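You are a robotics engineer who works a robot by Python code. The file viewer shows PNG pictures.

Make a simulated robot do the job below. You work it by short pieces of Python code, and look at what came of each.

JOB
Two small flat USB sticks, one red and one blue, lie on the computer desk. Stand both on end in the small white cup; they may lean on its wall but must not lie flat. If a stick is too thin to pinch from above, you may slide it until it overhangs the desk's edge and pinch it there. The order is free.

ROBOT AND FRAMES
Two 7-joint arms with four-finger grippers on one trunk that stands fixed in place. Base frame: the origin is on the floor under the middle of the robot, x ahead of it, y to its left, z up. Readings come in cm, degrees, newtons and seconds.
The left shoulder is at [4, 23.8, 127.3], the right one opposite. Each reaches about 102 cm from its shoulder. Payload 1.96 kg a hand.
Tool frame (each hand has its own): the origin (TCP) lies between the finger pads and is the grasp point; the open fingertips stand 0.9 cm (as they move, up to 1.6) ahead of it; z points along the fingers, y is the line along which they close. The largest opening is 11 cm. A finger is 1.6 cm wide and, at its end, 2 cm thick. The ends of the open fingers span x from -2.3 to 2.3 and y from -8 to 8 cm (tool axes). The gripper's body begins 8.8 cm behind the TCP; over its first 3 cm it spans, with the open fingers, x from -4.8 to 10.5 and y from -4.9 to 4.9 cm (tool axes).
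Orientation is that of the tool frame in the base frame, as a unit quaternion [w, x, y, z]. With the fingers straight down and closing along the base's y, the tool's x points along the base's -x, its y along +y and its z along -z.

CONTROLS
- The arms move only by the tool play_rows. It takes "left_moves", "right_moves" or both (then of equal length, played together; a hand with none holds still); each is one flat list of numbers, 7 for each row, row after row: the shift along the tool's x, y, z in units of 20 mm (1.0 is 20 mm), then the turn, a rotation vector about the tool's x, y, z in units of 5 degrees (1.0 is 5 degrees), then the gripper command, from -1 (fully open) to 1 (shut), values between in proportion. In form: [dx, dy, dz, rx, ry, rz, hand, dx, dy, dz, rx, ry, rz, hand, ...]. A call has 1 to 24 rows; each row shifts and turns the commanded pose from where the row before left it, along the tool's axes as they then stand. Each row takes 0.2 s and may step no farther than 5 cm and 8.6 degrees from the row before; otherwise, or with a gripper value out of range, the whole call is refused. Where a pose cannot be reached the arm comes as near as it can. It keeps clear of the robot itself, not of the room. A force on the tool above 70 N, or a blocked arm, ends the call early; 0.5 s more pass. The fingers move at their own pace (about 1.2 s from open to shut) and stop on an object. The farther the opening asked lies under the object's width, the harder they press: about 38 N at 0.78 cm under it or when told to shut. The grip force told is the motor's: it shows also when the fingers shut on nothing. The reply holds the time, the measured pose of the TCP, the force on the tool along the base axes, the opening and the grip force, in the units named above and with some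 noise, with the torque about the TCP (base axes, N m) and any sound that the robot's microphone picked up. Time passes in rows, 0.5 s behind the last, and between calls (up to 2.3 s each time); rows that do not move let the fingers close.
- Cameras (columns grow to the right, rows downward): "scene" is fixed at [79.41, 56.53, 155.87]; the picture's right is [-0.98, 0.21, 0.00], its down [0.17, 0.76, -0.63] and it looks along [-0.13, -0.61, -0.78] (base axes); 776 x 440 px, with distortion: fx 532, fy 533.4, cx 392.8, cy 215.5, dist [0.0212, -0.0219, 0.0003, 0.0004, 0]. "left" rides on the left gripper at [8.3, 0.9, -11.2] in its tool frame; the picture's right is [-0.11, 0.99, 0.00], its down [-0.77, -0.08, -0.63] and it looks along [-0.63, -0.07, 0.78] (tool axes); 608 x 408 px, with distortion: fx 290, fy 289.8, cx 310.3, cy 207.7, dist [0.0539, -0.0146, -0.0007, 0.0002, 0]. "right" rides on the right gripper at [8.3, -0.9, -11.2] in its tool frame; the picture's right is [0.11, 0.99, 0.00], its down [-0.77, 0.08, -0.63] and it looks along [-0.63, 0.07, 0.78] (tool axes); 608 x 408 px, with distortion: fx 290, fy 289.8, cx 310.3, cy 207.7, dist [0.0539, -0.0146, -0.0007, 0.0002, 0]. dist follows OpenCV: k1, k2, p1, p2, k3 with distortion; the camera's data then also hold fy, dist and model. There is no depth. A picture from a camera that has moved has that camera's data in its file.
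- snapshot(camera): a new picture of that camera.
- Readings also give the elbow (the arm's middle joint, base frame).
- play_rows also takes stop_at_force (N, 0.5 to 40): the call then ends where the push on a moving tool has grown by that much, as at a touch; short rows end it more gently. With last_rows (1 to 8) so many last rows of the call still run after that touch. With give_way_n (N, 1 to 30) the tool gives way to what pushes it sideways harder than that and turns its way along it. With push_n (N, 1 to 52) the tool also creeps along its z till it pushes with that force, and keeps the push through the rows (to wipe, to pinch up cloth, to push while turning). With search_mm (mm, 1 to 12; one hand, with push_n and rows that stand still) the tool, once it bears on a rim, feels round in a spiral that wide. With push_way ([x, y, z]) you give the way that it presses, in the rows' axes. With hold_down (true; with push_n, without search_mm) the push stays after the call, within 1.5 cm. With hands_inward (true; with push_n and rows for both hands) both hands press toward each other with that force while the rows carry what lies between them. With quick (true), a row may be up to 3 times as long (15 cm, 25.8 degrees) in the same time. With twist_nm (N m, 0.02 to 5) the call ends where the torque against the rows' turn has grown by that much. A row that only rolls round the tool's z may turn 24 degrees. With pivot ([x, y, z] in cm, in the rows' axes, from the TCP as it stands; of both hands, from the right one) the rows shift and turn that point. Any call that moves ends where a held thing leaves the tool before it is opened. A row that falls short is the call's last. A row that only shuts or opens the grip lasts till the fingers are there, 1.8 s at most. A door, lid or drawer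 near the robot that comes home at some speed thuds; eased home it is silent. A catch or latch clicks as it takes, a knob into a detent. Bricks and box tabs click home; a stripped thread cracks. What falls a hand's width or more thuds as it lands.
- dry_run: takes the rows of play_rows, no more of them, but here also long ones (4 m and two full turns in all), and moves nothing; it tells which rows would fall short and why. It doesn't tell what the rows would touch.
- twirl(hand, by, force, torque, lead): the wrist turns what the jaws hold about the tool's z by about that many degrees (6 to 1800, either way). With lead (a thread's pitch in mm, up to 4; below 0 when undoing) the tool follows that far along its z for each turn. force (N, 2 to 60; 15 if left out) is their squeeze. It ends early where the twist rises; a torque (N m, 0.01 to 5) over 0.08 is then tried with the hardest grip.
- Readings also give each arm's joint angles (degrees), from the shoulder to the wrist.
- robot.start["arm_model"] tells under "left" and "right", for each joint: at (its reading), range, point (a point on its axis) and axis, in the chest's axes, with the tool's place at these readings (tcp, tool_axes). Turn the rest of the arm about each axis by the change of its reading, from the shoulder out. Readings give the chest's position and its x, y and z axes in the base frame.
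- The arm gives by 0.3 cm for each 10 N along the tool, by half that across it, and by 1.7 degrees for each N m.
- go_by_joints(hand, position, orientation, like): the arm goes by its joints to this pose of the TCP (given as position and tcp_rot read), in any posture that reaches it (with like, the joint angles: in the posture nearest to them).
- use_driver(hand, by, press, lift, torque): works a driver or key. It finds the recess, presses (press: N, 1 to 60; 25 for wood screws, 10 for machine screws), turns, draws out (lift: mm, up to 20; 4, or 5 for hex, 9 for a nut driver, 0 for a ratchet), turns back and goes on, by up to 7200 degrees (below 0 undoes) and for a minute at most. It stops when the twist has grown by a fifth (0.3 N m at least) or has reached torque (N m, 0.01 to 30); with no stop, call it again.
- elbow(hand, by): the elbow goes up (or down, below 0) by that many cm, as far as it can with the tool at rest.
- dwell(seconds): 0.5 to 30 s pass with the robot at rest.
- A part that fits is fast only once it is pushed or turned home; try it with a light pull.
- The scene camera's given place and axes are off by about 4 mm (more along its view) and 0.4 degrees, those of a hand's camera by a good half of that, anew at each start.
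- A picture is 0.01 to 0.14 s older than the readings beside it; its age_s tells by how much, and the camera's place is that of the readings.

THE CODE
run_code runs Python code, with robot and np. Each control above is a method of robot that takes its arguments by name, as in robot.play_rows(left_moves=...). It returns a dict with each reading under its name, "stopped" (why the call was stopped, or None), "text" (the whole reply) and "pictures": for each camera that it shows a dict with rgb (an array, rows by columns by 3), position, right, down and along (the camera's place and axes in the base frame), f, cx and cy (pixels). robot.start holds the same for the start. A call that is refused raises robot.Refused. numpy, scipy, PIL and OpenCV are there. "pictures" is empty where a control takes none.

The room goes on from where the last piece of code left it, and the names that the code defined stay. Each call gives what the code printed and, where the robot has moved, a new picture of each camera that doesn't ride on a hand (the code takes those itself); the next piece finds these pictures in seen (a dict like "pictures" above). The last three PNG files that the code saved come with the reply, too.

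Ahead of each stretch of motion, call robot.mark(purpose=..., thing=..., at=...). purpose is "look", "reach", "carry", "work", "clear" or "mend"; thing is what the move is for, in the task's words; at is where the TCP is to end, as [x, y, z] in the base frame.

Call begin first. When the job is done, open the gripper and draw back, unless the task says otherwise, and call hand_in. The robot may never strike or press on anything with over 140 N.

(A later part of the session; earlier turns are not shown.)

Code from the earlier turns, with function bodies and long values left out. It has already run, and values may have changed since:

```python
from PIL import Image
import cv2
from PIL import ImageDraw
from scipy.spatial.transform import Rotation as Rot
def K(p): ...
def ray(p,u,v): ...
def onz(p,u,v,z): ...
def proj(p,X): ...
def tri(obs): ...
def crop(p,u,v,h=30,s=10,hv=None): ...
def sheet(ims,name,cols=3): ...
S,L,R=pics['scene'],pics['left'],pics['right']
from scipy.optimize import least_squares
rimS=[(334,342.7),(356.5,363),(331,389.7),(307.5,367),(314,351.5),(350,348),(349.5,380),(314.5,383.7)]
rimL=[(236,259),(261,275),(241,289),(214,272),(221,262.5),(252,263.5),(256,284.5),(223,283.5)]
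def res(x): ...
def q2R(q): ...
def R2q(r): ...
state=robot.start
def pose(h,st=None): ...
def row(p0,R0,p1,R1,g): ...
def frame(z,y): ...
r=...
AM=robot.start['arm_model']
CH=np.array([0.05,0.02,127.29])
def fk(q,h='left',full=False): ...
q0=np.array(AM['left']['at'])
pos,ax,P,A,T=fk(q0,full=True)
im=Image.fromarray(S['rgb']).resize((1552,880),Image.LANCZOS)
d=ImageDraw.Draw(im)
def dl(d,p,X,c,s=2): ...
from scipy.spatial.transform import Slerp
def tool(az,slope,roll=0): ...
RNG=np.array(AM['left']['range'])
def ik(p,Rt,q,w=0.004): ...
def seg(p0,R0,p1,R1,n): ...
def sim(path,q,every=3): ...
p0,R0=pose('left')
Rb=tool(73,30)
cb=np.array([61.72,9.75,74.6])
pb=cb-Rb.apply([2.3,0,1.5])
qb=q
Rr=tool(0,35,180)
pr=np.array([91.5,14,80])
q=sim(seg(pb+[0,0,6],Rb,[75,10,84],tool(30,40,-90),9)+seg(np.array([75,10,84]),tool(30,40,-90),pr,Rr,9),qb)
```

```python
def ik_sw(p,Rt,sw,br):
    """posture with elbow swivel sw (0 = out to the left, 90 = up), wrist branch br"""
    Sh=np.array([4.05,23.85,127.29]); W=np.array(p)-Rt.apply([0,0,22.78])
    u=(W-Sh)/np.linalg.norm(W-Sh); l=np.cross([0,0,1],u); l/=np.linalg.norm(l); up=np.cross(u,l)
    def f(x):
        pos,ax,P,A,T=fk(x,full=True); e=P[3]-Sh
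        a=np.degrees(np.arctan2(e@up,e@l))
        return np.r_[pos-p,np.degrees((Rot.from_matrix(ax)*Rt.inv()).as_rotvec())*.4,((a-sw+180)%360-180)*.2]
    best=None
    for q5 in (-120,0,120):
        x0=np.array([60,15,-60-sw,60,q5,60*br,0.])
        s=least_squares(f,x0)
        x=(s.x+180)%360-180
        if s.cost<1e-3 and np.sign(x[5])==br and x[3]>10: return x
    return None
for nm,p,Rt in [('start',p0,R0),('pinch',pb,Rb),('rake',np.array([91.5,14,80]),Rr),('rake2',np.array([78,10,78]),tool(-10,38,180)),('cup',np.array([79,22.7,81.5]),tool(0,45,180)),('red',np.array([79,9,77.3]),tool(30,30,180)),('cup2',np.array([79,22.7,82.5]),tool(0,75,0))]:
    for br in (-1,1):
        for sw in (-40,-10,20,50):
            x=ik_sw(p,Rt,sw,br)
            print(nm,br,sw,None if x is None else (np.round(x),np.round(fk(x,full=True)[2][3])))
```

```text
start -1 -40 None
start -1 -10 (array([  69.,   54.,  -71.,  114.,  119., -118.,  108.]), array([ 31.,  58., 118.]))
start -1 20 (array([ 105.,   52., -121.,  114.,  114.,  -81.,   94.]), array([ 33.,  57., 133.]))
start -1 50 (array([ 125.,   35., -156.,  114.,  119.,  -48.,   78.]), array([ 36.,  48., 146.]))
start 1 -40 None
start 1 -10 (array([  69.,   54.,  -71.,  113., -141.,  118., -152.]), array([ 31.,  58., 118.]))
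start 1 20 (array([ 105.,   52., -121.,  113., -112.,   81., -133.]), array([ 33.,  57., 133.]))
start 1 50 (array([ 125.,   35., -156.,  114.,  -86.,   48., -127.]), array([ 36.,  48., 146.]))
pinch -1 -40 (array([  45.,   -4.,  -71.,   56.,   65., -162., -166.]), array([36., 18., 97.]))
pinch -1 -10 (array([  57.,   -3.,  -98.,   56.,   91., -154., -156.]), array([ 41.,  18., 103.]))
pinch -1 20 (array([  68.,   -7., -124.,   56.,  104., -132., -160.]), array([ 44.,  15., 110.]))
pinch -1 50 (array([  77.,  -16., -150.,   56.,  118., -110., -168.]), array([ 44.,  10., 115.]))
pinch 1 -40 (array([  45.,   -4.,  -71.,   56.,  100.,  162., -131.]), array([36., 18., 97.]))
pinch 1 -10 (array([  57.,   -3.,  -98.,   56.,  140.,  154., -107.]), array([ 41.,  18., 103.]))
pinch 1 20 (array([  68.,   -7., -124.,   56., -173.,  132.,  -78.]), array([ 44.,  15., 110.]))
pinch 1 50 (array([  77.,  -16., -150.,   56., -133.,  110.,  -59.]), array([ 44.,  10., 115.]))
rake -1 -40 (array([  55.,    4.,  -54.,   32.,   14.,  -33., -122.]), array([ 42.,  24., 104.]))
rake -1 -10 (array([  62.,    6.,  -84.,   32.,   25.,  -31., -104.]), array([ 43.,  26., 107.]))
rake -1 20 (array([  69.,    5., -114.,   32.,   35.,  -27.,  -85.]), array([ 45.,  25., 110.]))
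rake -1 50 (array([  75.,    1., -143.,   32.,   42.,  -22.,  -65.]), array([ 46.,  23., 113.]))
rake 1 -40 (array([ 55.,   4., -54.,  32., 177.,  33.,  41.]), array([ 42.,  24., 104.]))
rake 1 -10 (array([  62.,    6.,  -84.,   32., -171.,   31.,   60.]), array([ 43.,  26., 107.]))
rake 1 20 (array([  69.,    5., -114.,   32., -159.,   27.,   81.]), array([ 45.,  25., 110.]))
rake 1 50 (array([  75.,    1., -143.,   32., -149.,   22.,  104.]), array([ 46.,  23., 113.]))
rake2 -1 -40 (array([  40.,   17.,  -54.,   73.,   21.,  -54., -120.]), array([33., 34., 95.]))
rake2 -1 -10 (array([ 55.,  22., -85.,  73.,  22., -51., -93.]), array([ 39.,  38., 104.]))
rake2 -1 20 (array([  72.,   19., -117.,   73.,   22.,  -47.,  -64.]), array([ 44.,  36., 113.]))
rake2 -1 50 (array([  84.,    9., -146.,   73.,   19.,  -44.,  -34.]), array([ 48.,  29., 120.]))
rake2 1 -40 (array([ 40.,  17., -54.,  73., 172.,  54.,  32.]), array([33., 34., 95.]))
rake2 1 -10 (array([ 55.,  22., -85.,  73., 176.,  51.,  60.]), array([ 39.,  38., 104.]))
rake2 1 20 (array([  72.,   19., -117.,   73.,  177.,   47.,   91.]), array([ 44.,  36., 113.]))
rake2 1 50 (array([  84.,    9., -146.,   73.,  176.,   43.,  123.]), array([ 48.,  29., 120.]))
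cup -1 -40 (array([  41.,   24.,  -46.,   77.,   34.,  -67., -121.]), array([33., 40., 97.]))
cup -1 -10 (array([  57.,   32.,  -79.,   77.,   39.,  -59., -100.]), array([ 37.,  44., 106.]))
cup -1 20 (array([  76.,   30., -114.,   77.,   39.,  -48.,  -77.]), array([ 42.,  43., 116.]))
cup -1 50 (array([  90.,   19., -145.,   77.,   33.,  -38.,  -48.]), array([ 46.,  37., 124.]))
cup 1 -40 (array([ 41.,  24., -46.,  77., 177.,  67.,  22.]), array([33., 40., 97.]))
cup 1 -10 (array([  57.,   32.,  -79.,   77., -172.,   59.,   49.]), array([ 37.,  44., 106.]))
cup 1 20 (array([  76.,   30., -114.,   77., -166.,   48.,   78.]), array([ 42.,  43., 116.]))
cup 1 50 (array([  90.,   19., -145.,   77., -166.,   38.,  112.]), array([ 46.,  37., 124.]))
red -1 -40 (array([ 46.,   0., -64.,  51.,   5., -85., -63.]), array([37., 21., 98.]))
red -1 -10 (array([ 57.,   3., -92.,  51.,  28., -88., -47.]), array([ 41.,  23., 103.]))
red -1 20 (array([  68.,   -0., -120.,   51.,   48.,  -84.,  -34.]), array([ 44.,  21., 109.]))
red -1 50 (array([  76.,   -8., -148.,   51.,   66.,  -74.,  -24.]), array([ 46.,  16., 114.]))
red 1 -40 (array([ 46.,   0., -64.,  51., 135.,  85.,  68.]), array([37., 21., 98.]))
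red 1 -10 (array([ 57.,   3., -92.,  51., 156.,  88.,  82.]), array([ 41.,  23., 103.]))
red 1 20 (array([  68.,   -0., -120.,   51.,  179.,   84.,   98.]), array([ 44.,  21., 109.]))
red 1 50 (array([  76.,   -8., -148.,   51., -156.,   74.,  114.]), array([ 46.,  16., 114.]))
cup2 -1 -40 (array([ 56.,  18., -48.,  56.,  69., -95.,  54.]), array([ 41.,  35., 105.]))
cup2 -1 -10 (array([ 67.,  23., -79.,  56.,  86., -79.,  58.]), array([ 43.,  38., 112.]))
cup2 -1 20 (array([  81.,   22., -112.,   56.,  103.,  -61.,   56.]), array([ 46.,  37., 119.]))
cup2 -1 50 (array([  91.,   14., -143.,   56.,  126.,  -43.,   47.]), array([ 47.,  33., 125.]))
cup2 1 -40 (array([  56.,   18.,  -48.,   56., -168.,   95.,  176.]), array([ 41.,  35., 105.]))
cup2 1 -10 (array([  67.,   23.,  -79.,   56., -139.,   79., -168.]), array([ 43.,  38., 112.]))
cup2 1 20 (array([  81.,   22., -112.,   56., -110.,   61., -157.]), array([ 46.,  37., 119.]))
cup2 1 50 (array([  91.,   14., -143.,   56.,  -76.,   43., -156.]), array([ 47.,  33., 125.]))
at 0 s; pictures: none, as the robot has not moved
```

```python
def G(w): return float(np.clip(1-2*w/11,-1,1))
def rows_of(path,g,start=None):
    p,Rr_=start or pose('left'); out=[]
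    gs=g if hasattr(g,'__len__') else [g]*len(path)
    for (p1,R1),gg in zip(path,gs):
        out+=row(p,Rr_,p1,R1,gg); p,Rr_=np.array(p1),R1
    return [float(x) for x in out]
def steps(rows):
    a=np.array(rows).reshape(-1,7); return np.linalg.norm(a[:,:3],axis=1).max()*2,np.linalg.norm(a[:,3:6],axis=1).max()*5
def bez(P,t):
    P=[np.array(x,float) for x in P]
    while len(P)>1: P=[a*(1-t)+b*t for a,b in zip(P[:-1],P[1:])]
    return P[0]
p0,R0=pose('left')
look=np.array([60.6,6.0,83.0]); n=36
pathA=[(bez([p0,[55,18,97],[59,6,90],look],t),tool(73,90-46*t**1.5,61.7+298.3*t)) for t in np.arange(1,n+1)/n]
print(steps(rows_of(pathA,0)))
q=sim(pathA,q0,4)
pathB=seg(look,pathA[-1][1],pb+[0,0,1.5],Rb,4)+[(pb,Rb)]
q=sim(pathB,q,1)
allp=pathA[1::2]+pathB
print(robot.dry_run(left_moves=rows_of(allp,G(3.6)))['text'])
```

```text
(np.float64(1.1181893447727513), np.float64(8.501520460050699))
3 [53.33 26.81 97.55] [  62.   46.  -62.  113.  122. -132.   86.] err 0.00 elb [ 34.  54. 113.] wr [ 53.  26. 120.]
7 [54.31 22.66 96.58] [  61.   39.  -61.  111.  123. -141.   63.] err 0.00 elb [ 36.  49. 111.] wr [ 54.  21. 119.]
11 [55.33 18.78 95.26] [  59.   32.  -62.  109.  125. -152.   40.] err 0.00 elb [ 38.  45. 109.] wr [ 54.  15. 118.]
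15 [56.37 15.25 93.66] [  58.   25.  -63.  105.  129. -164.   18.] err 0.00 elb [ 40.  40. 107.] wr [ 55.  10. 116.]
19 [57.38 12.16 91.82] [  60.   20.  -69.  100.  125. -164.  -13.] err 0.00 elb [ 42.  36. 107.] wr [ 55.   5. 113.]
23 [58.34  9.6  89.78] [  62.   15.  -75.   94.  122. -164.  -45.] err 0.00 elb [ 43.  32. 107.] wr [ 56.   0. 110.]
27 [59.22  7.66 87.6 ] [  62.   10.  -81.   87.  118. -164.  -78.] err 0.00 elb [ 43.  28. 107.] wr [ 56.  -4. 107.]
31 [59.98  6.43 85.33] [  62.    6.  -86.   79.  114. -164. -111.] err 0.00 elb [ 43.  25. 107.] wr [ 56.  -7. 103.]
35 [60.6  6.  83. ] [  61.    1.  -90.   71.  110. -164. -145.] err 0.00 elb [ 43.  22. 106.] wr [ 56. -10.  99.]
0 [60.87  6.9  81.96] [  61.    1.  -92.   69.  107. -164. -146.] err 0.00 elb [ 43.  21. 105.] wr [ 56. -10.  97.]
1 [61.14  7.8  80.92] [  60.   -0.  -93.   66.  105. -164. -146.] err 0.00 elb [ 42.  20. 105.] wr [ 56. -10.  95.]
2 [61.41  8.71 79.88] [  58.   -1.  -94.   63.  101. -164. -148.] err 0.00 elb [ 41.  20. 104.] wr [56. -9. 92.]
3 [61.68  9.61 78.84] [  57.   -2.  -95.   59.   96. -163. -150.] err 0.00 elb [ 41.  19. 103.] wr [56. -9. 90.]
4 [61.68  9.61 77.34] [  56.   -3.  -95.   56.   89. -156. -156.] err 0.00 elb [ 40.  18. 102.] wr [56. -9. 89.]
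left hand would fall short: row 14, 15, 16, 17, 18, 19, 20, 21, 22, 23 (row 14: the arm would meet the other arm; short by 0.7 cm and 7.0 degrees; another posture of the arm reaches the last pose)
at 0 s; pictures: scene
```

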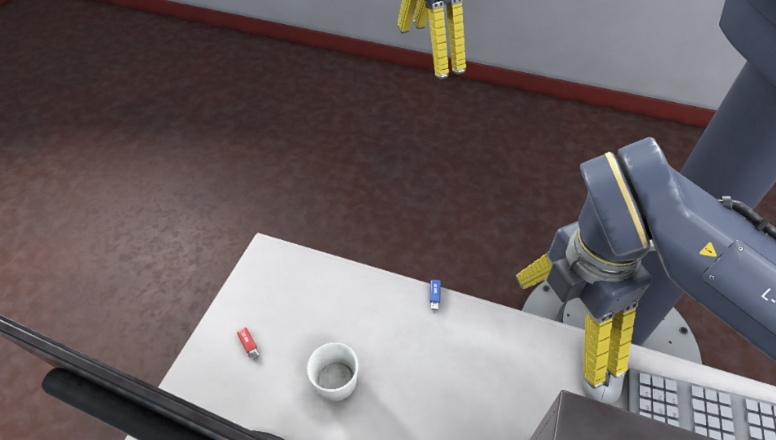

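```python
pr0,Rr0=pose('right')
pR=np.array([60,-33,105.]); RR=tool(62,90,0)
pathR=seg(pr0,Rr0,pR,RR,18)
def rowsR(path): return rows_of(path,-1,start=pose('right'))
allp=pathA[1::2]+pathB
allr=pathR[1::2]+[pathR[-1]]*(len(allp)-9)
print(robot.dry_run(left_moves=rows_of(allp,G(3.6)),right_moves=rowsR(allr))['text'])
```

```text
every row is in reach
at 0 s; pictures: scene
```

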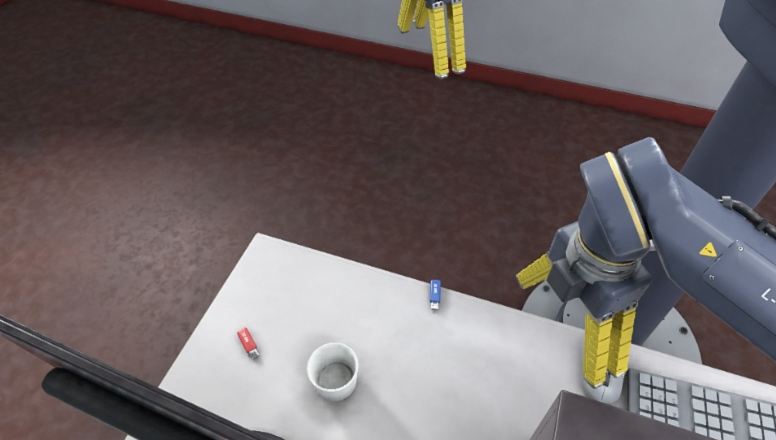

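```python
tipT=np.array([-0.41,0,5.36])
for sl,az,tip in [(33,-2,[96.2,13.7,74.9]),(33,3,[96.2,13.7,74.9]),(35,-5,[96.6,13.7,74.9])]:
    Rr=tool(az,sl,180); pr=np.array(tip)-Rr.apply(tipT)
    W=pr-Rr.apply([0,0,22.78]); print(pr,np.linalg.norm(W-[4.05,23.85,127.29]))
    allp=pathA[3::4]+[(pb,Rb),(pb+[0,1,4],Rb),(np.array([70,10,84]),tool(50,36,-60)),(np.array([80,11,84]),tool(25,36,-120)),(pr+[-2,0,3],Rr),(pr,Rr),(pr+[-12,-3,0],tool(-10,36,180)),(np.array([78,16,90]),tool(0,45,180)),(np.array([79,22.7,82]),tool(0,45,180))]
    allr=pathR[3::4]+[pathR[-1]]*(len(allp)-4)
    print(robot.dry_run(left_moves=rows_of(allp,G(3.6)),right_moves=rowsR(allr))['text'])
```

```text
[91.93 13.85 78.16] 78.53142688893479
every row is in reach
[91.93 13.48 78.16] 78.8153702431417
every row is in reach
[92.46 14.06 78.31] 78.93910843426424
every row is in reach
at 0 s; pictures: scene
```

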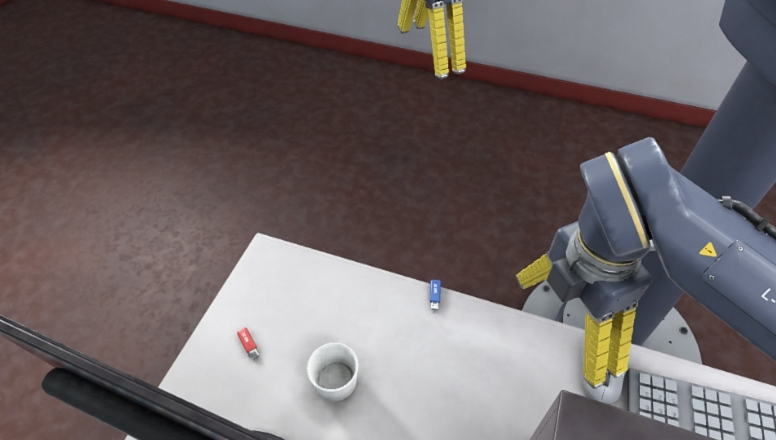

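```python
log=[]
def snap(*cams):
    out={}
    for c in cams: out[c]=robot.snapshot(camera=c)['pictures'][c]
    out['pose']=pose('left'); out['rpose']=pose('right'); log.append(out); return out
def show(r):
    global state; state=r
    print('stopped',r['stopped'],'| p',r['left_position'],'w',r['left_width'],'gf',r['left_grasp_force'],'F',r['left_wrist_force'],'q',r['left_joint angles'],'elb',r['left_elbow'])
    if r['stopped'] or 'short' in r['text'] or 'sound' in r['text']: print(r['text'])
def big(p,name,s=2):
    im=Image.fromarray(p['rgb']); im.resize((im.width*s,im.height*s),Image.LANCZOS).save(name)
robot.mark(purpose='reach',thing='blue USB stick',at=[float(x) for x in pb])
gs=[G(11-7.4*min(1,(i+1)/18)) for i in range(18)]
r=robot.play_rows(left_moves=rows_of(pathA[:18],gs),right_moves=rowsR(pathR)); show(r)
v1=snap('left','right','scene')
if r['stopped'] is None and np.linalg.norm(pose('left')[0]-pathA[17][0])<.5:
    r=robot.play_rows(left_moves=rows_of(pathA[18:],G(3.6),start=pathA[17])); show(r)
v2=snap('left','right','scene')
big(v1['left'],'a.png');big(v2['left'],'b.png');big(v2['right'],'c.png')
```

```text
stopped None | p [56.88, 13.56, 92.74] w 3.72 gf 3.1 F [0.0, 0.5, 0.1] q [67.0, 24.8, -77.2, 102.0, 116.9, -142.7, -10.3] elb [42.46, 39.13, 111.8]
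stopped None | p [60.57, 5.84, 83.03] w 3.72 gf 3.1 F [-0.2, 0.1, -0.3] q [68.0, 0.5, -101.5, 71.2, 107.8, -147.1, -153.4] elb [44.75, 21.18, 110.19]
at 8 s; pictures: scene, a.png, b.png, c.png
```

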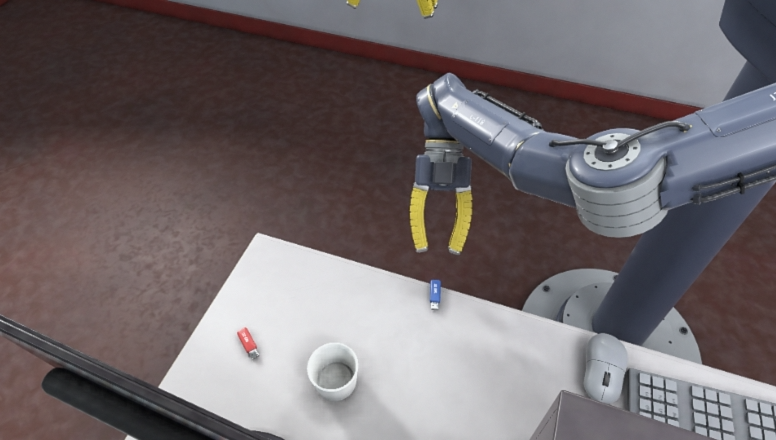

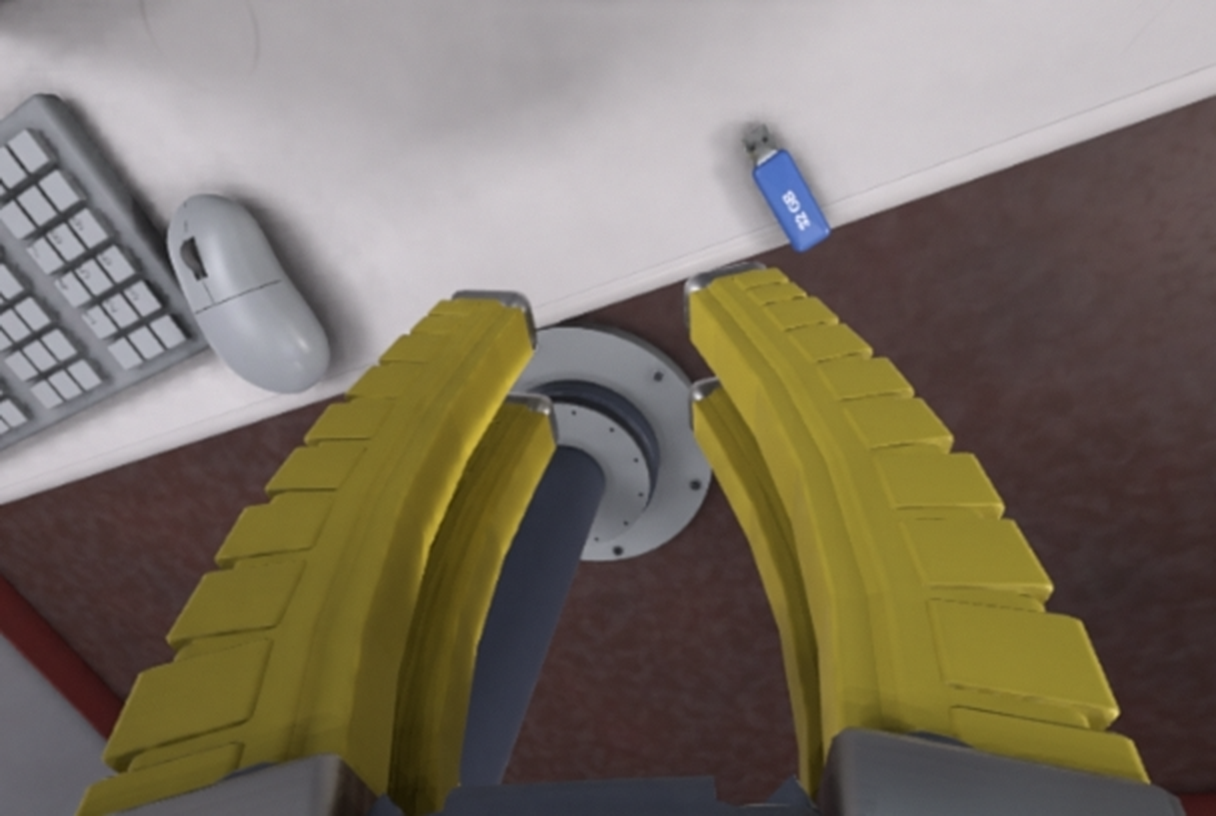

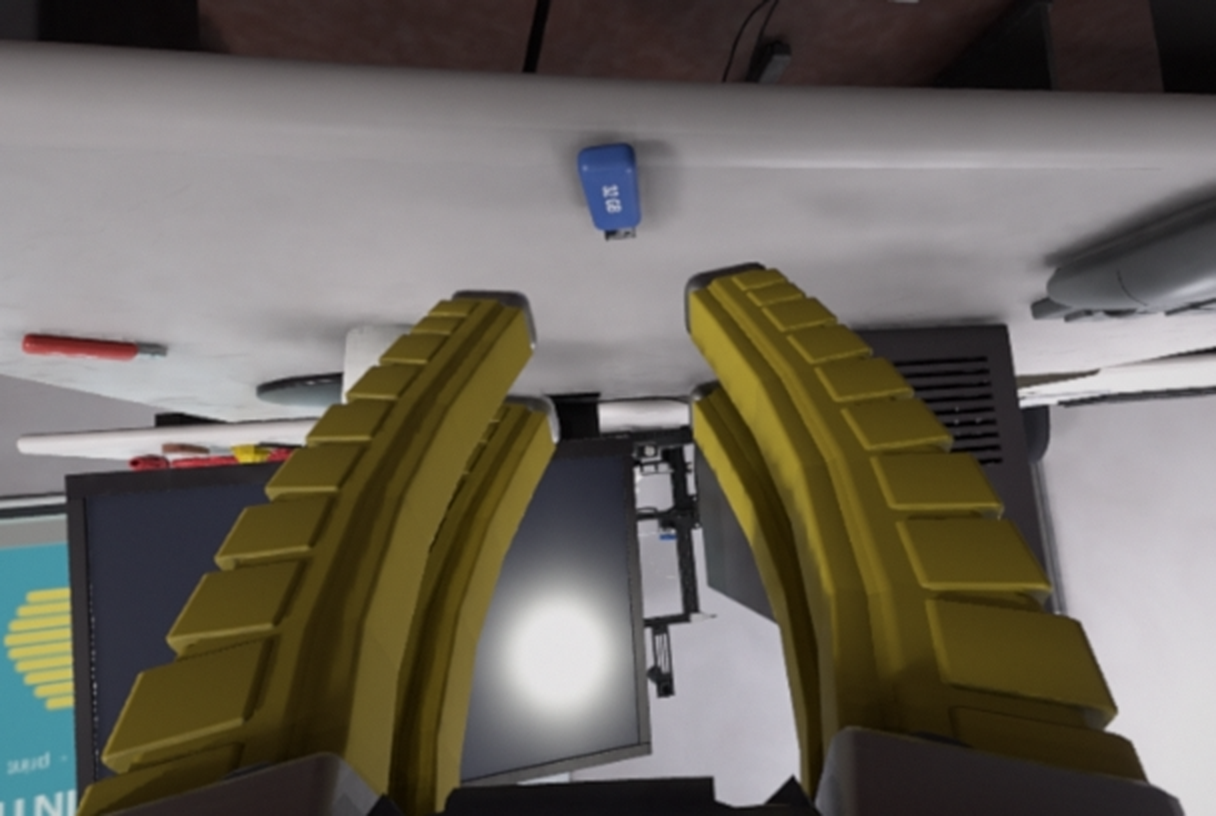

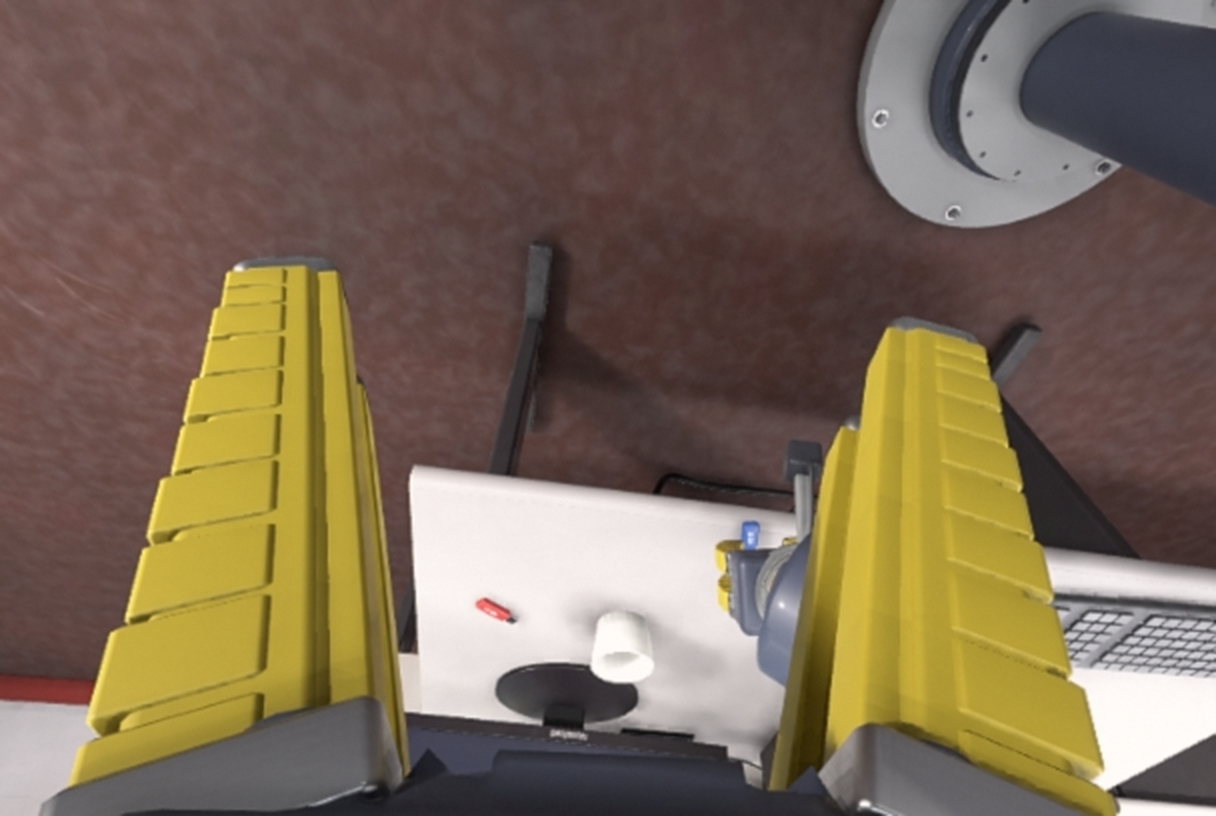

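```python
L1,L2,R1,R2,S2=v1['left'],v2['left'],v1['right'],v2['right'],v2['scene']
sheet([crop(L1,393,93,40,8),crop(L2,305,97,40,8),crop(S2,437,255,40,8),crop(L2,48,174,40,8),crop(R2,248,305,20,16),crop(R2,311,323,32,10)],'a.png')
crop(L2,305,180,80,8,60).save('b.png')
print(L1['position'],L2['position'],v2['pose'][1].as_matrix(),r['right_position'])
```

```text
[ 62.69  15.19 105.28] [55.7  -6.98 84.68] [[-0.21 -0.95  0.21]
 [-0.66  0.3   0.69]
 [-0.72  0.01 -0.69]] [59.97, -32.99, 104.85]
at 8 s; pictures: a.png, b.png
```

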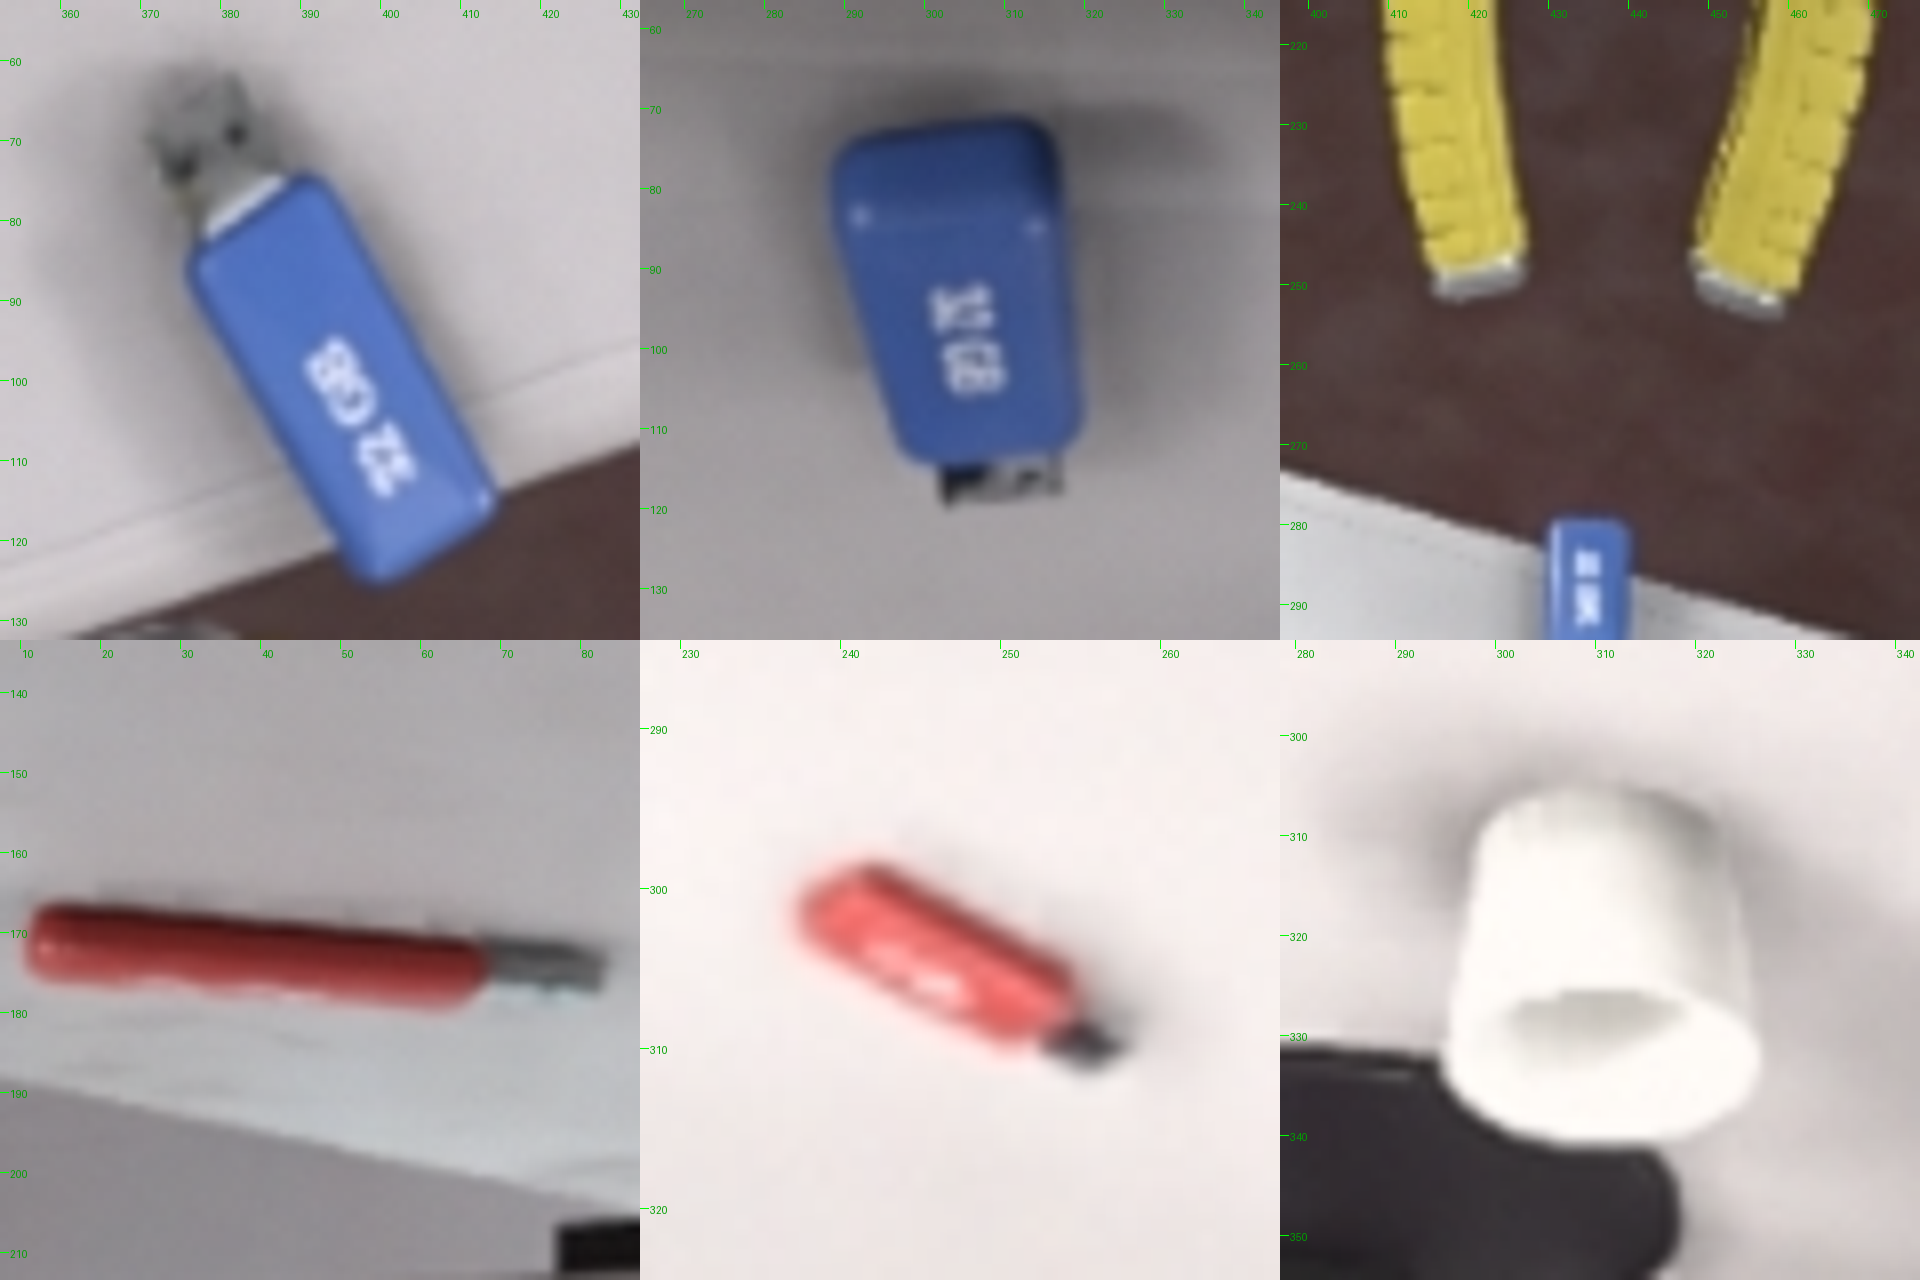

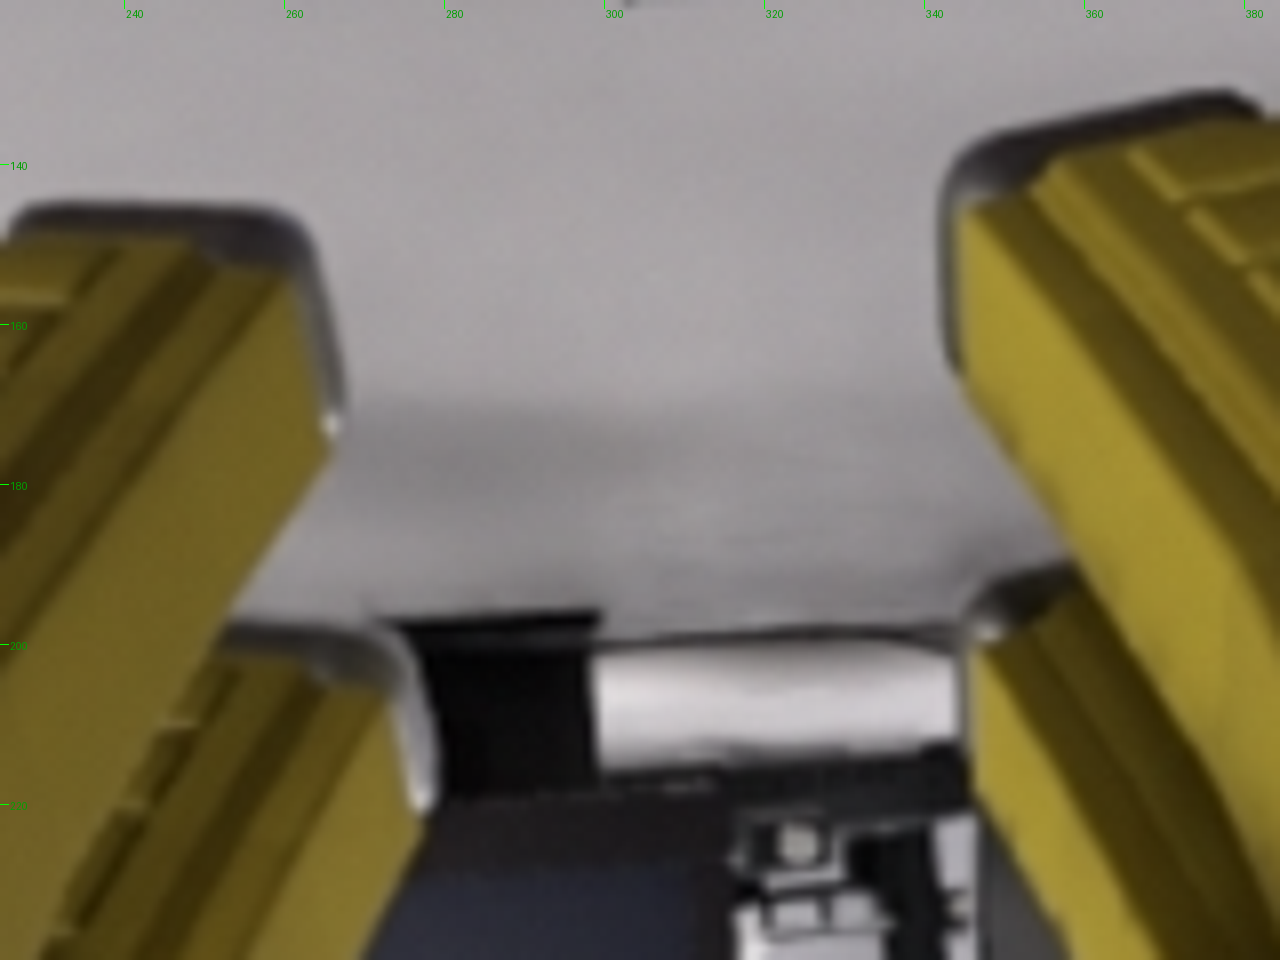

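```python
def silhouette(p,u,v,h,col):
    u,v=int(u),int(v);x0,y0=max(u-h,0),max(v-h,0)
    a=p['rgb'][y0:v+h,x0:u+h].astype(np.float32); s=6
    a=cv2.resize(a,None,fx=s,fy=s,interpolation=cv2.INTER_CUBIC)
    m=(a[...,2]-a[...,0])/(a.sum(2)+60) if col=='b' else (a[...,0]-(a[...,1]+a[...,2])/2)/(a.sum(2)+60)
    hi=np.percentile(m[m>m.max()*.5],50); lo=np.median(m)
    mask=(m>lo+(hi-lo)*.42).astype(np.uint8)
    nn,lab,st,_=cv2.connectedComponentsWithStats(mask); k=1+np.argmax(st[1:,4])
    c=max(cv2.findContours((lab==k).astype(np.uint8),cv2.RETR_EXTERNAL,cv2.CHAIN_APPROX_NONE)[0],key=len)[:,0]
    return (c+.5)/s-.5+[x0,y0]
DIRS=np.stack([np.cos(np.arange(16)*np.pi/8),np.sin(np.arange(16)*np.pi/8)],1)
SPH=np.random.RandomState(0).randn(150,3);SPH/=np.linalg.norm(SPH,axis=1)[:,None]
def body_pts(Lb,W,T,rr):
    return SPH*rr+np.sign(SPH)*(np.array([Lb,W,T])/2-rr)
def corr(p,c):
    B=np.stack([p['right'],p['down'],p['along']],1); U,_,Vt=np.linalg.svd(B);B=U@Vt
    q=dict(p); q['position']=p['position']+B@c[:3]; B2=B@Rot.from_rotvec(np.radians(c[3:6])).as_matrix()
    q['right'],q['down'],q['along']=B2.T; return q
obs=[('S',S,'b',435,291,22),('S',S2,'b',435,291,22),('L',L,'b',137,137,32),('R',R,'b',468,143,22),('L',L1,'b',395,100,40),('L',L2,'b',304,93,34),
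     ('S',S,'r',246,339,22),('R',R,'r',384,272,18),('L',L2,'r',40,173,38),('R',R2,'r',246,304,16)]
sil=[silhouette(p,u,v,h,c) for _,p,c,u,v,h in obs]
sup=[(c@DIRS.T).max(0) for c in sil]
rimR=[(311,324.3),(295.3,332),(311,340.4),(326,332)]
CI={'S':0,'L':1,'R':2}
def unpack(x): return x[0:3],x[3:6],x[6],x[7:11],x[11:15],x[15:33].reshape(3,6),x[33:36]
def stick_world(b,zd,dims):
    return Rot.from_euler('z',b[2],degrees=True).apply(body_pts(*dims))+[b[0],b[1],zd+dims[2]/2]
def resid(x):
    b,rd,zd,dims,cup,C,bias=unpack(x); out=[]
    for (cn,p,c,u,v,h),sp in zip(obs,sup):
        pp=corr(p,C[CI[cn]]); uv=proj(pp,stick_world(b if c=='b' else rd,zd,dims))
        out+=list(((uv@DIRS.T).max(0)+bias[CI[cn]]-sp)/1.0)
    for cn,p,pts in [('S',S,rimS),('L',L,rimL),('R',R2,rimR)]:
        pp=corr(p,C[CI[cn]]); a=np.linspace(0,2*np.pi,720)
        uv=proj(pp,np.stack([cup[0]+cup[3]*np.cos(a),cup[1]+cup[3]*np.sin(a),cup[2]+0*a],1))
        cen=uv.mean(0)
        for pt in pts:
            k=np.argmin(np.linalg.norm(uv-pt,axis=1)); t=uv[(k+1)%720]-uv[k-1]; nrm=np.array([t[1],-t[0]])/np.linalg.norm(t)
            out.append(nrm@(uv[k]-pt)/.6)
    sg=np.array([[.3,.3,.5,.25,.25,.25],[.15,.15,.2,.15,.15,.15],[.15,.15,.2,.15,.15,.15]])
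    out+=list((C/sg).ravel())+list(bias/.4)+[(dims[3]-.25)/.1]
    return np.array(out)
x0=np.r_[62.1,10.8,73,94.6,13.2,111,74.5,4.5,1.8,.85,.25,81.3,22.7,81,3.6,np.zeros(18),0,0,0]
sol=least_squares(resid,x0,loss='soft_l1',diff_step=None,x_scale=.1)
b_,r_,zd,dims,cup,C,bias=unpack(sol.x)
print('blue',b_,'red',r_,'desk',zd,'dims',dims,'cup',cup);print(C,bias)
rs=resid(sol.x);print(np.sqrt((rs[:160].reshape(10,16)**2).mean(1)),rs[160:180])
sd=np.sqrt(np.diag(np.linalg.inv(sol.jac.T@sol.jac)));print(sd[:15])
```

```text
blue [62.08 10.91 73.01] red [ 94.62  13.08 111.33] desk 74.94327880611901 dims [4.44 1.78 0.85 0.33] cup [81.48 22.71 80.44  3.61]
[[-0.07 -0.11  0.1   0.04 -0.01  0.22]
 [ 0.11  0.01  0.25  0.11  0.18 -0.1 ]
 [ 0.08  0.03 -0.08 -0.16  0.13 -0.22]] [-0.13 -0.06 -0.07]
[0.25 0.22 0.45 0.2  0.33 0.57 0.35 0.29 0.54 0.33] [-0.42  0.49  0.94 -0.08 -0.35  1.15 -0.68  0.35 -0.22 -0.86  0.72  0.02
 -1.06 -0.47 -0.41 -0.57  1.41  0.54 -0.03  1.04]
[0.03 0.05 0.56 0.11 0.1  1.6  0.08 0.08 0.07 0.11 0.08 0.09 0.08 0.12
 0.03]
at 8 s; pictures: none, as the robot has not moved
```

```python
def cc(p,cn): return corr(p,C[CI[cn]])
def toolcam(v,cn='L'):
    p=cc(v['left'],cn); P_,R_=v['pose']; q=dict(p)
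    q['position']=R_.inv().apply(p['position']-P_)
    for k in('right','down','along'): q[k]=R_.inv().apply(p[k])
    return q
TC=toolcam(v2); print(TC['position'],TC['along'])
def onx(p,u,v,x):
    o,d=ray(p,u,v); return o+d*(x-o[0])/d[0]
for (u,v,x) in [(343,140,2.3),(262.5,146.5,2.3),(342,165,.7),(267.5,171,.7),(345,194,-.7),(275,198.5,-.7),(279.5,220,-2.3),(378,130.5,2.3),(227,145.5,2.3)]:
    print(u,v,onx(TC,u,v,x))
Sc=cc(S,'S')
print('upper finger tips by scene',[v2['pose'][1].inv().apply(ray(cc(S2,'S'),u,v)[0]+ray(cc(S2,'S'),u,v)[1]*t-v2['pose'][0]) for u,v in[(427,249),(448.3,249.5)] for t in (87,88,89)])
print('bottom in',[onz(Sc,u,v,75.3) for u,v in [(337,361.5),(317.5,380),(352.5,373),(322,368),(346,364.5)]])
print('bottom out',[onz(Sc,u,v,74.95) for u,v in [(336,400.5),(350,394),(322,395)]],[onz(cc(L,'L'),u,v,74.95) for u,v in [(243,235),(255,238.5),(231,238)]])
print('rim in',[onz(Sc,u,v,80.45) for u,v in [(334,343.7),(355.2,363),(331,388.3),(309.3,367)]])
print('plug b',[onz(cc(L1,'L'),u,v,75.6) for u,v in [(370,68.5),(381.5,61.5)]],[onz(Sc,u,v,75.6) for u,v in [(430.5,308.5),(438,308.5)]])
print('edge',[onz(cc(L1,'L'),u,v,74.0) for u,v in [(360,132),(432,107.5)]], [onz(cc(L1,'L'),u,v,74.95) for u,v in [(352,122),(432,95)]])
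```

```text
[  8.15   0.95 -10.79] [-0.62 -0.06  0.78]
343 140 [2.3  1.82 1.12]
262.5 146.5 [ 2.3  -1.82  1.24]
342 165 [0.7  1.77 1.69]
267.5 171 [ 0.7  -1.96  1.75]
345 194 [-0.7   1.83  1.16]
275 198.5 [-0.7  -1.79  1.28]
279.5 220 [-2.3  -1.84  1.41]
378 130.5 [2.3  3.45 1.72]
227 145.5 [ 2.3  -3.55  1.68]
upper finger tips by scene [array([-3.79, -1.86,  1.07]), array([-2.8 , -1.86,  1.22]), array([-1.81, -1.85,  1.37]), array([-3.85,  1.58,  0.92]), array([-2.87,  1.63,  1.07]), array([-1.88,  1.67,  1.22])]
bottom in [array([80.74, 20.  , 75.3 ]), array([84.15, 22.33, 75.3 ]), array([78.65, 22.4 , 75.3 ]), array([83.21, 20.55, 75.3 ]), array([79.42, 20.8 , 75.3 ])]
bottom out [array([81.83, 25.98, 74.95]), array([79.58, 25.46, 74.95]), array([83.8 , 24.67, 74.95])] [array([78.36, 22.63, 74.95]), array([78.98, 24.55, 74.95]), array([79.23, 20.64, 74.95])]
rim in [array([80.67, 19.41, 80.45]), array([78.05, 23.14, 80.45]), array([82.11, 26.15, 80.45]), array([84.78, 22.28, 80.45])]
plug b [array([62.65, 14.58, 75.6 ]), array([63.64, 14.16, 75.6 ])] [array([63.81, 14.23, 75.6 ]), array([62.57, 14.51, 75.6 ])]
edge [array([57.74, 11.36, 74.  ]), array([63.7 ,  7.64, 74.  ])] [array([58.12, 12.73, 74.95]), array([64.39,  8.67, 74.95])]
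at 8 s; pictures: none, as the robot has not moved
```

```python
ZD=74.95
def dirv(az): return np.array([np.cos(np.radians(az)),np.sin(np.radians(az)),0])
endb=np.array([b_[0],b_[1],ZD])-dims[0]/2*dirv(73)
Rb=tool(73,23); pb=endb+1.05*dirv(73)+[0,0,.43]-Rb.apply([2.04,0,1.1]); print(pb)
pc,Rc=pose('left'); pre=pb+[0,0,1.3]
sl=Slerp([0,1],Rot.concatenate([Rc,Rb]))
path=[(bez([pc,pre+[0,0,1.5],pre],t),sl(t)) for t in np.arange(1,7)/6]
rows=rows_of(path,G(2.8)); print(steps(rows))
d=robot.dry_run(left_moves=rows_of(path+[(pb-[0,0,.5],Rb)],G(2.8)))['text'];print(d)
if d.startswith('every'):
    robot.mark(purpose='reach',thing='blue USB stick',at=[float(x) for x in pb])
    r=robot.play_rows(left_moves=rows); show(r)
    v3=snap('left','scene','right')
    big(v3['left'],'a.png'); sheet([crop(v3['left'],305,150,70,6),crop(v3['scene'],437,280,35,12)],'b.png',2)
```

```text
[61.68  9.59 77.69]
(np.float64(1.447426720327183), np.float64(3.500529365666532))
every row is in reach
stopped None | p [61.69, 9.62, 78.9] w 2.91 gf 3.7 F [-0.1, 0.3, -0.1] q [64.0, -7.2, -116.5, 53.4, 105.0, -150.5, -151.1] elb [42.56, 15.31, 106.82]
at 10 s; pictures: scene, a.png, b.png
```

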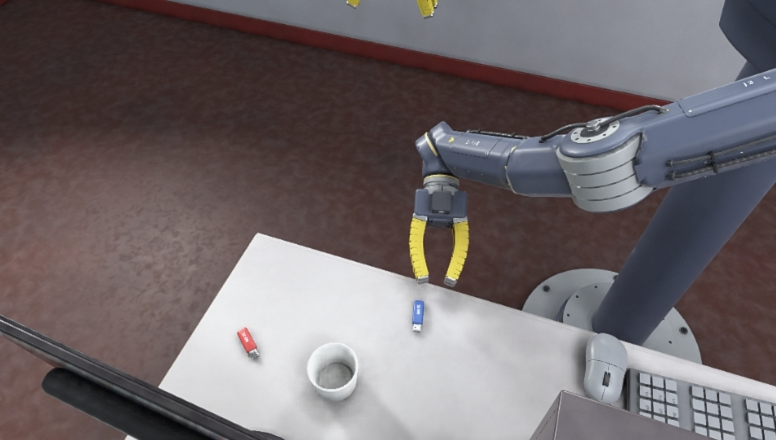

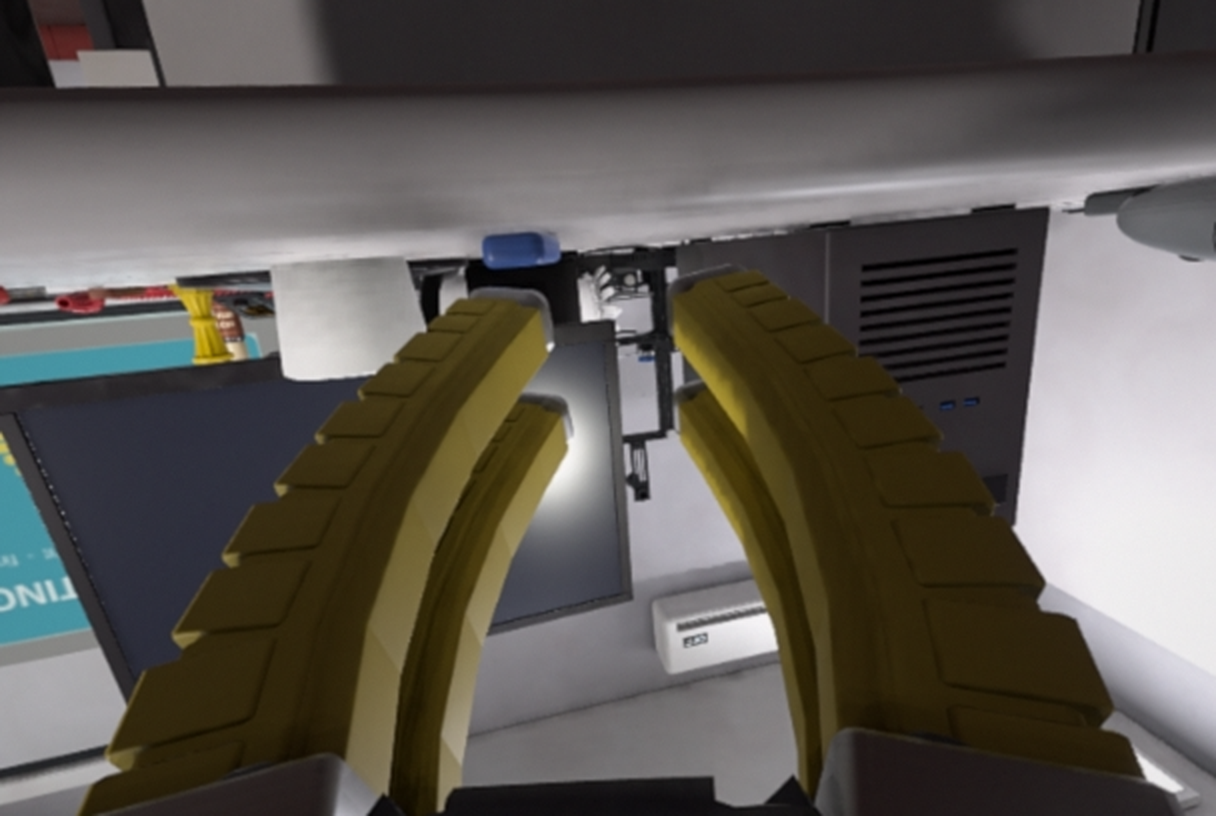

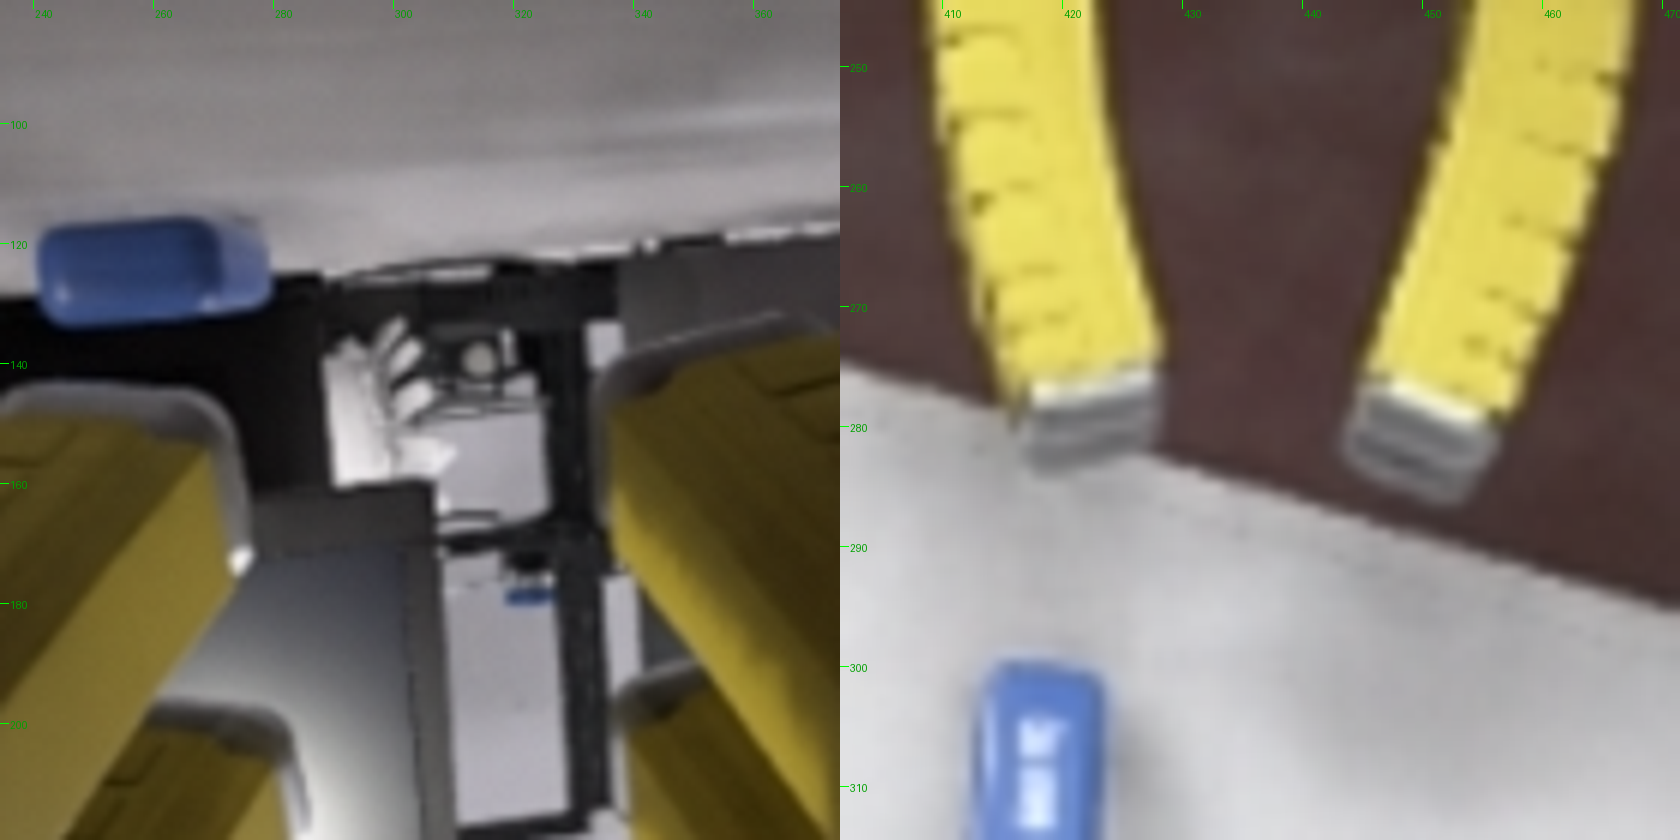

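```python
print(r['text'])
def fit_stick(views,col,x0,zfree=False):
    sp=[(silhouette(p,u,v,h,col)@DIRS.T).max(0) for p,u,v,h in views]
    def f(x):
        out=[]
        for (p,u,v,h),s_ in zip(views,sp):
            uv=proj(p,stick_world(x[:3],ZD+(x[3] if zfree else 0),dims)); out+=list((uv@DIRS.T).max(0)-.1-s_)
        return np.array(out)
    s=least_squares(f,np.r_[x0,0] if zfree else x0,loss='soft_l1')
    return s.x,np.sqrt((s.fun.reshape(len(views),-1)**2).mean(1))
S3,L3,R3=cc(v3['scene'],'S'),cc(v3['left'],'L'),cc(v3['right'],'R')
print(fit_stick([(S3,418,311,20)],'b',[66,14,73]))
print(fit_stick([(S3,418,311,20),(L3,260,124,24)],'b',[66,14,73]))
print(fit_stick([(S3,418,311,20),(L3,260,124,24)],'b',[66,14,73],True))
print(fit_stick([(S3,246,339,22)],'r',r_))
big(v3['right'],'a.png')
Image.fromarray(np.clip(np.abs(v3['scene']['rgb'].astype(int)-S2['rgb'])*3,0,255).astype(np.uint8)).save('b.png')
```

```text
clock: 9.9
left_position: [61.69, 9.62, 78.9]
left_tcp_rot: [0.445, -0.499, 0.668, 0.326]
left_wrist_force: [-0.1, 0.3, -0.1]
left_ft_torque: [0.01, 0.0, -0.02]
left_width: 2.91
left_grasp_force: 3.7
left_joint angles: [64.0, -7.2, -116.5, 53.4, 105.0, -150.5, -151.1]
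left_elbow: [42.56, 15.31, 106.82]
right_position: [59.97, -32.97, 104.86]
right_tcp_rot: [0.001, -0.517, 0.856, 0.0]
right_wrist_force: [0.1, 0.3, -0.5]
right_ft_torque: [0.0, 0.01, 0.03]
right_width: 11.01
right_grasp_force: 0.1
right_joint angles: [85.0, 50.9, -82.1, 98.7, 126.0, -115.8, 23.8]
right_elbow: [34.47, -56.07, 125.25]
left joints allow a turn about the tool's z of: [20.0, -330.0]
chest position: [0.05, 0.03, 127.29]
chest axes: [[1.0, 0.0, 0.0], [0.0, 1.0, -0.0001], [0.0, 0.0001, 1.0]]
(array([66.02, 14.27, 71.27]), array([0.25]))
(array([65.94, 14.3 , 74.26]), array([0.55, 0.94]))
(array([65.95, 14.31, 74.29,  0.02]), array([0.56, 0.96]))
(array([ 94.63,  13.09, 111.21]), array([0.33]))
at 10 s; pictures: a.png, b.png
```

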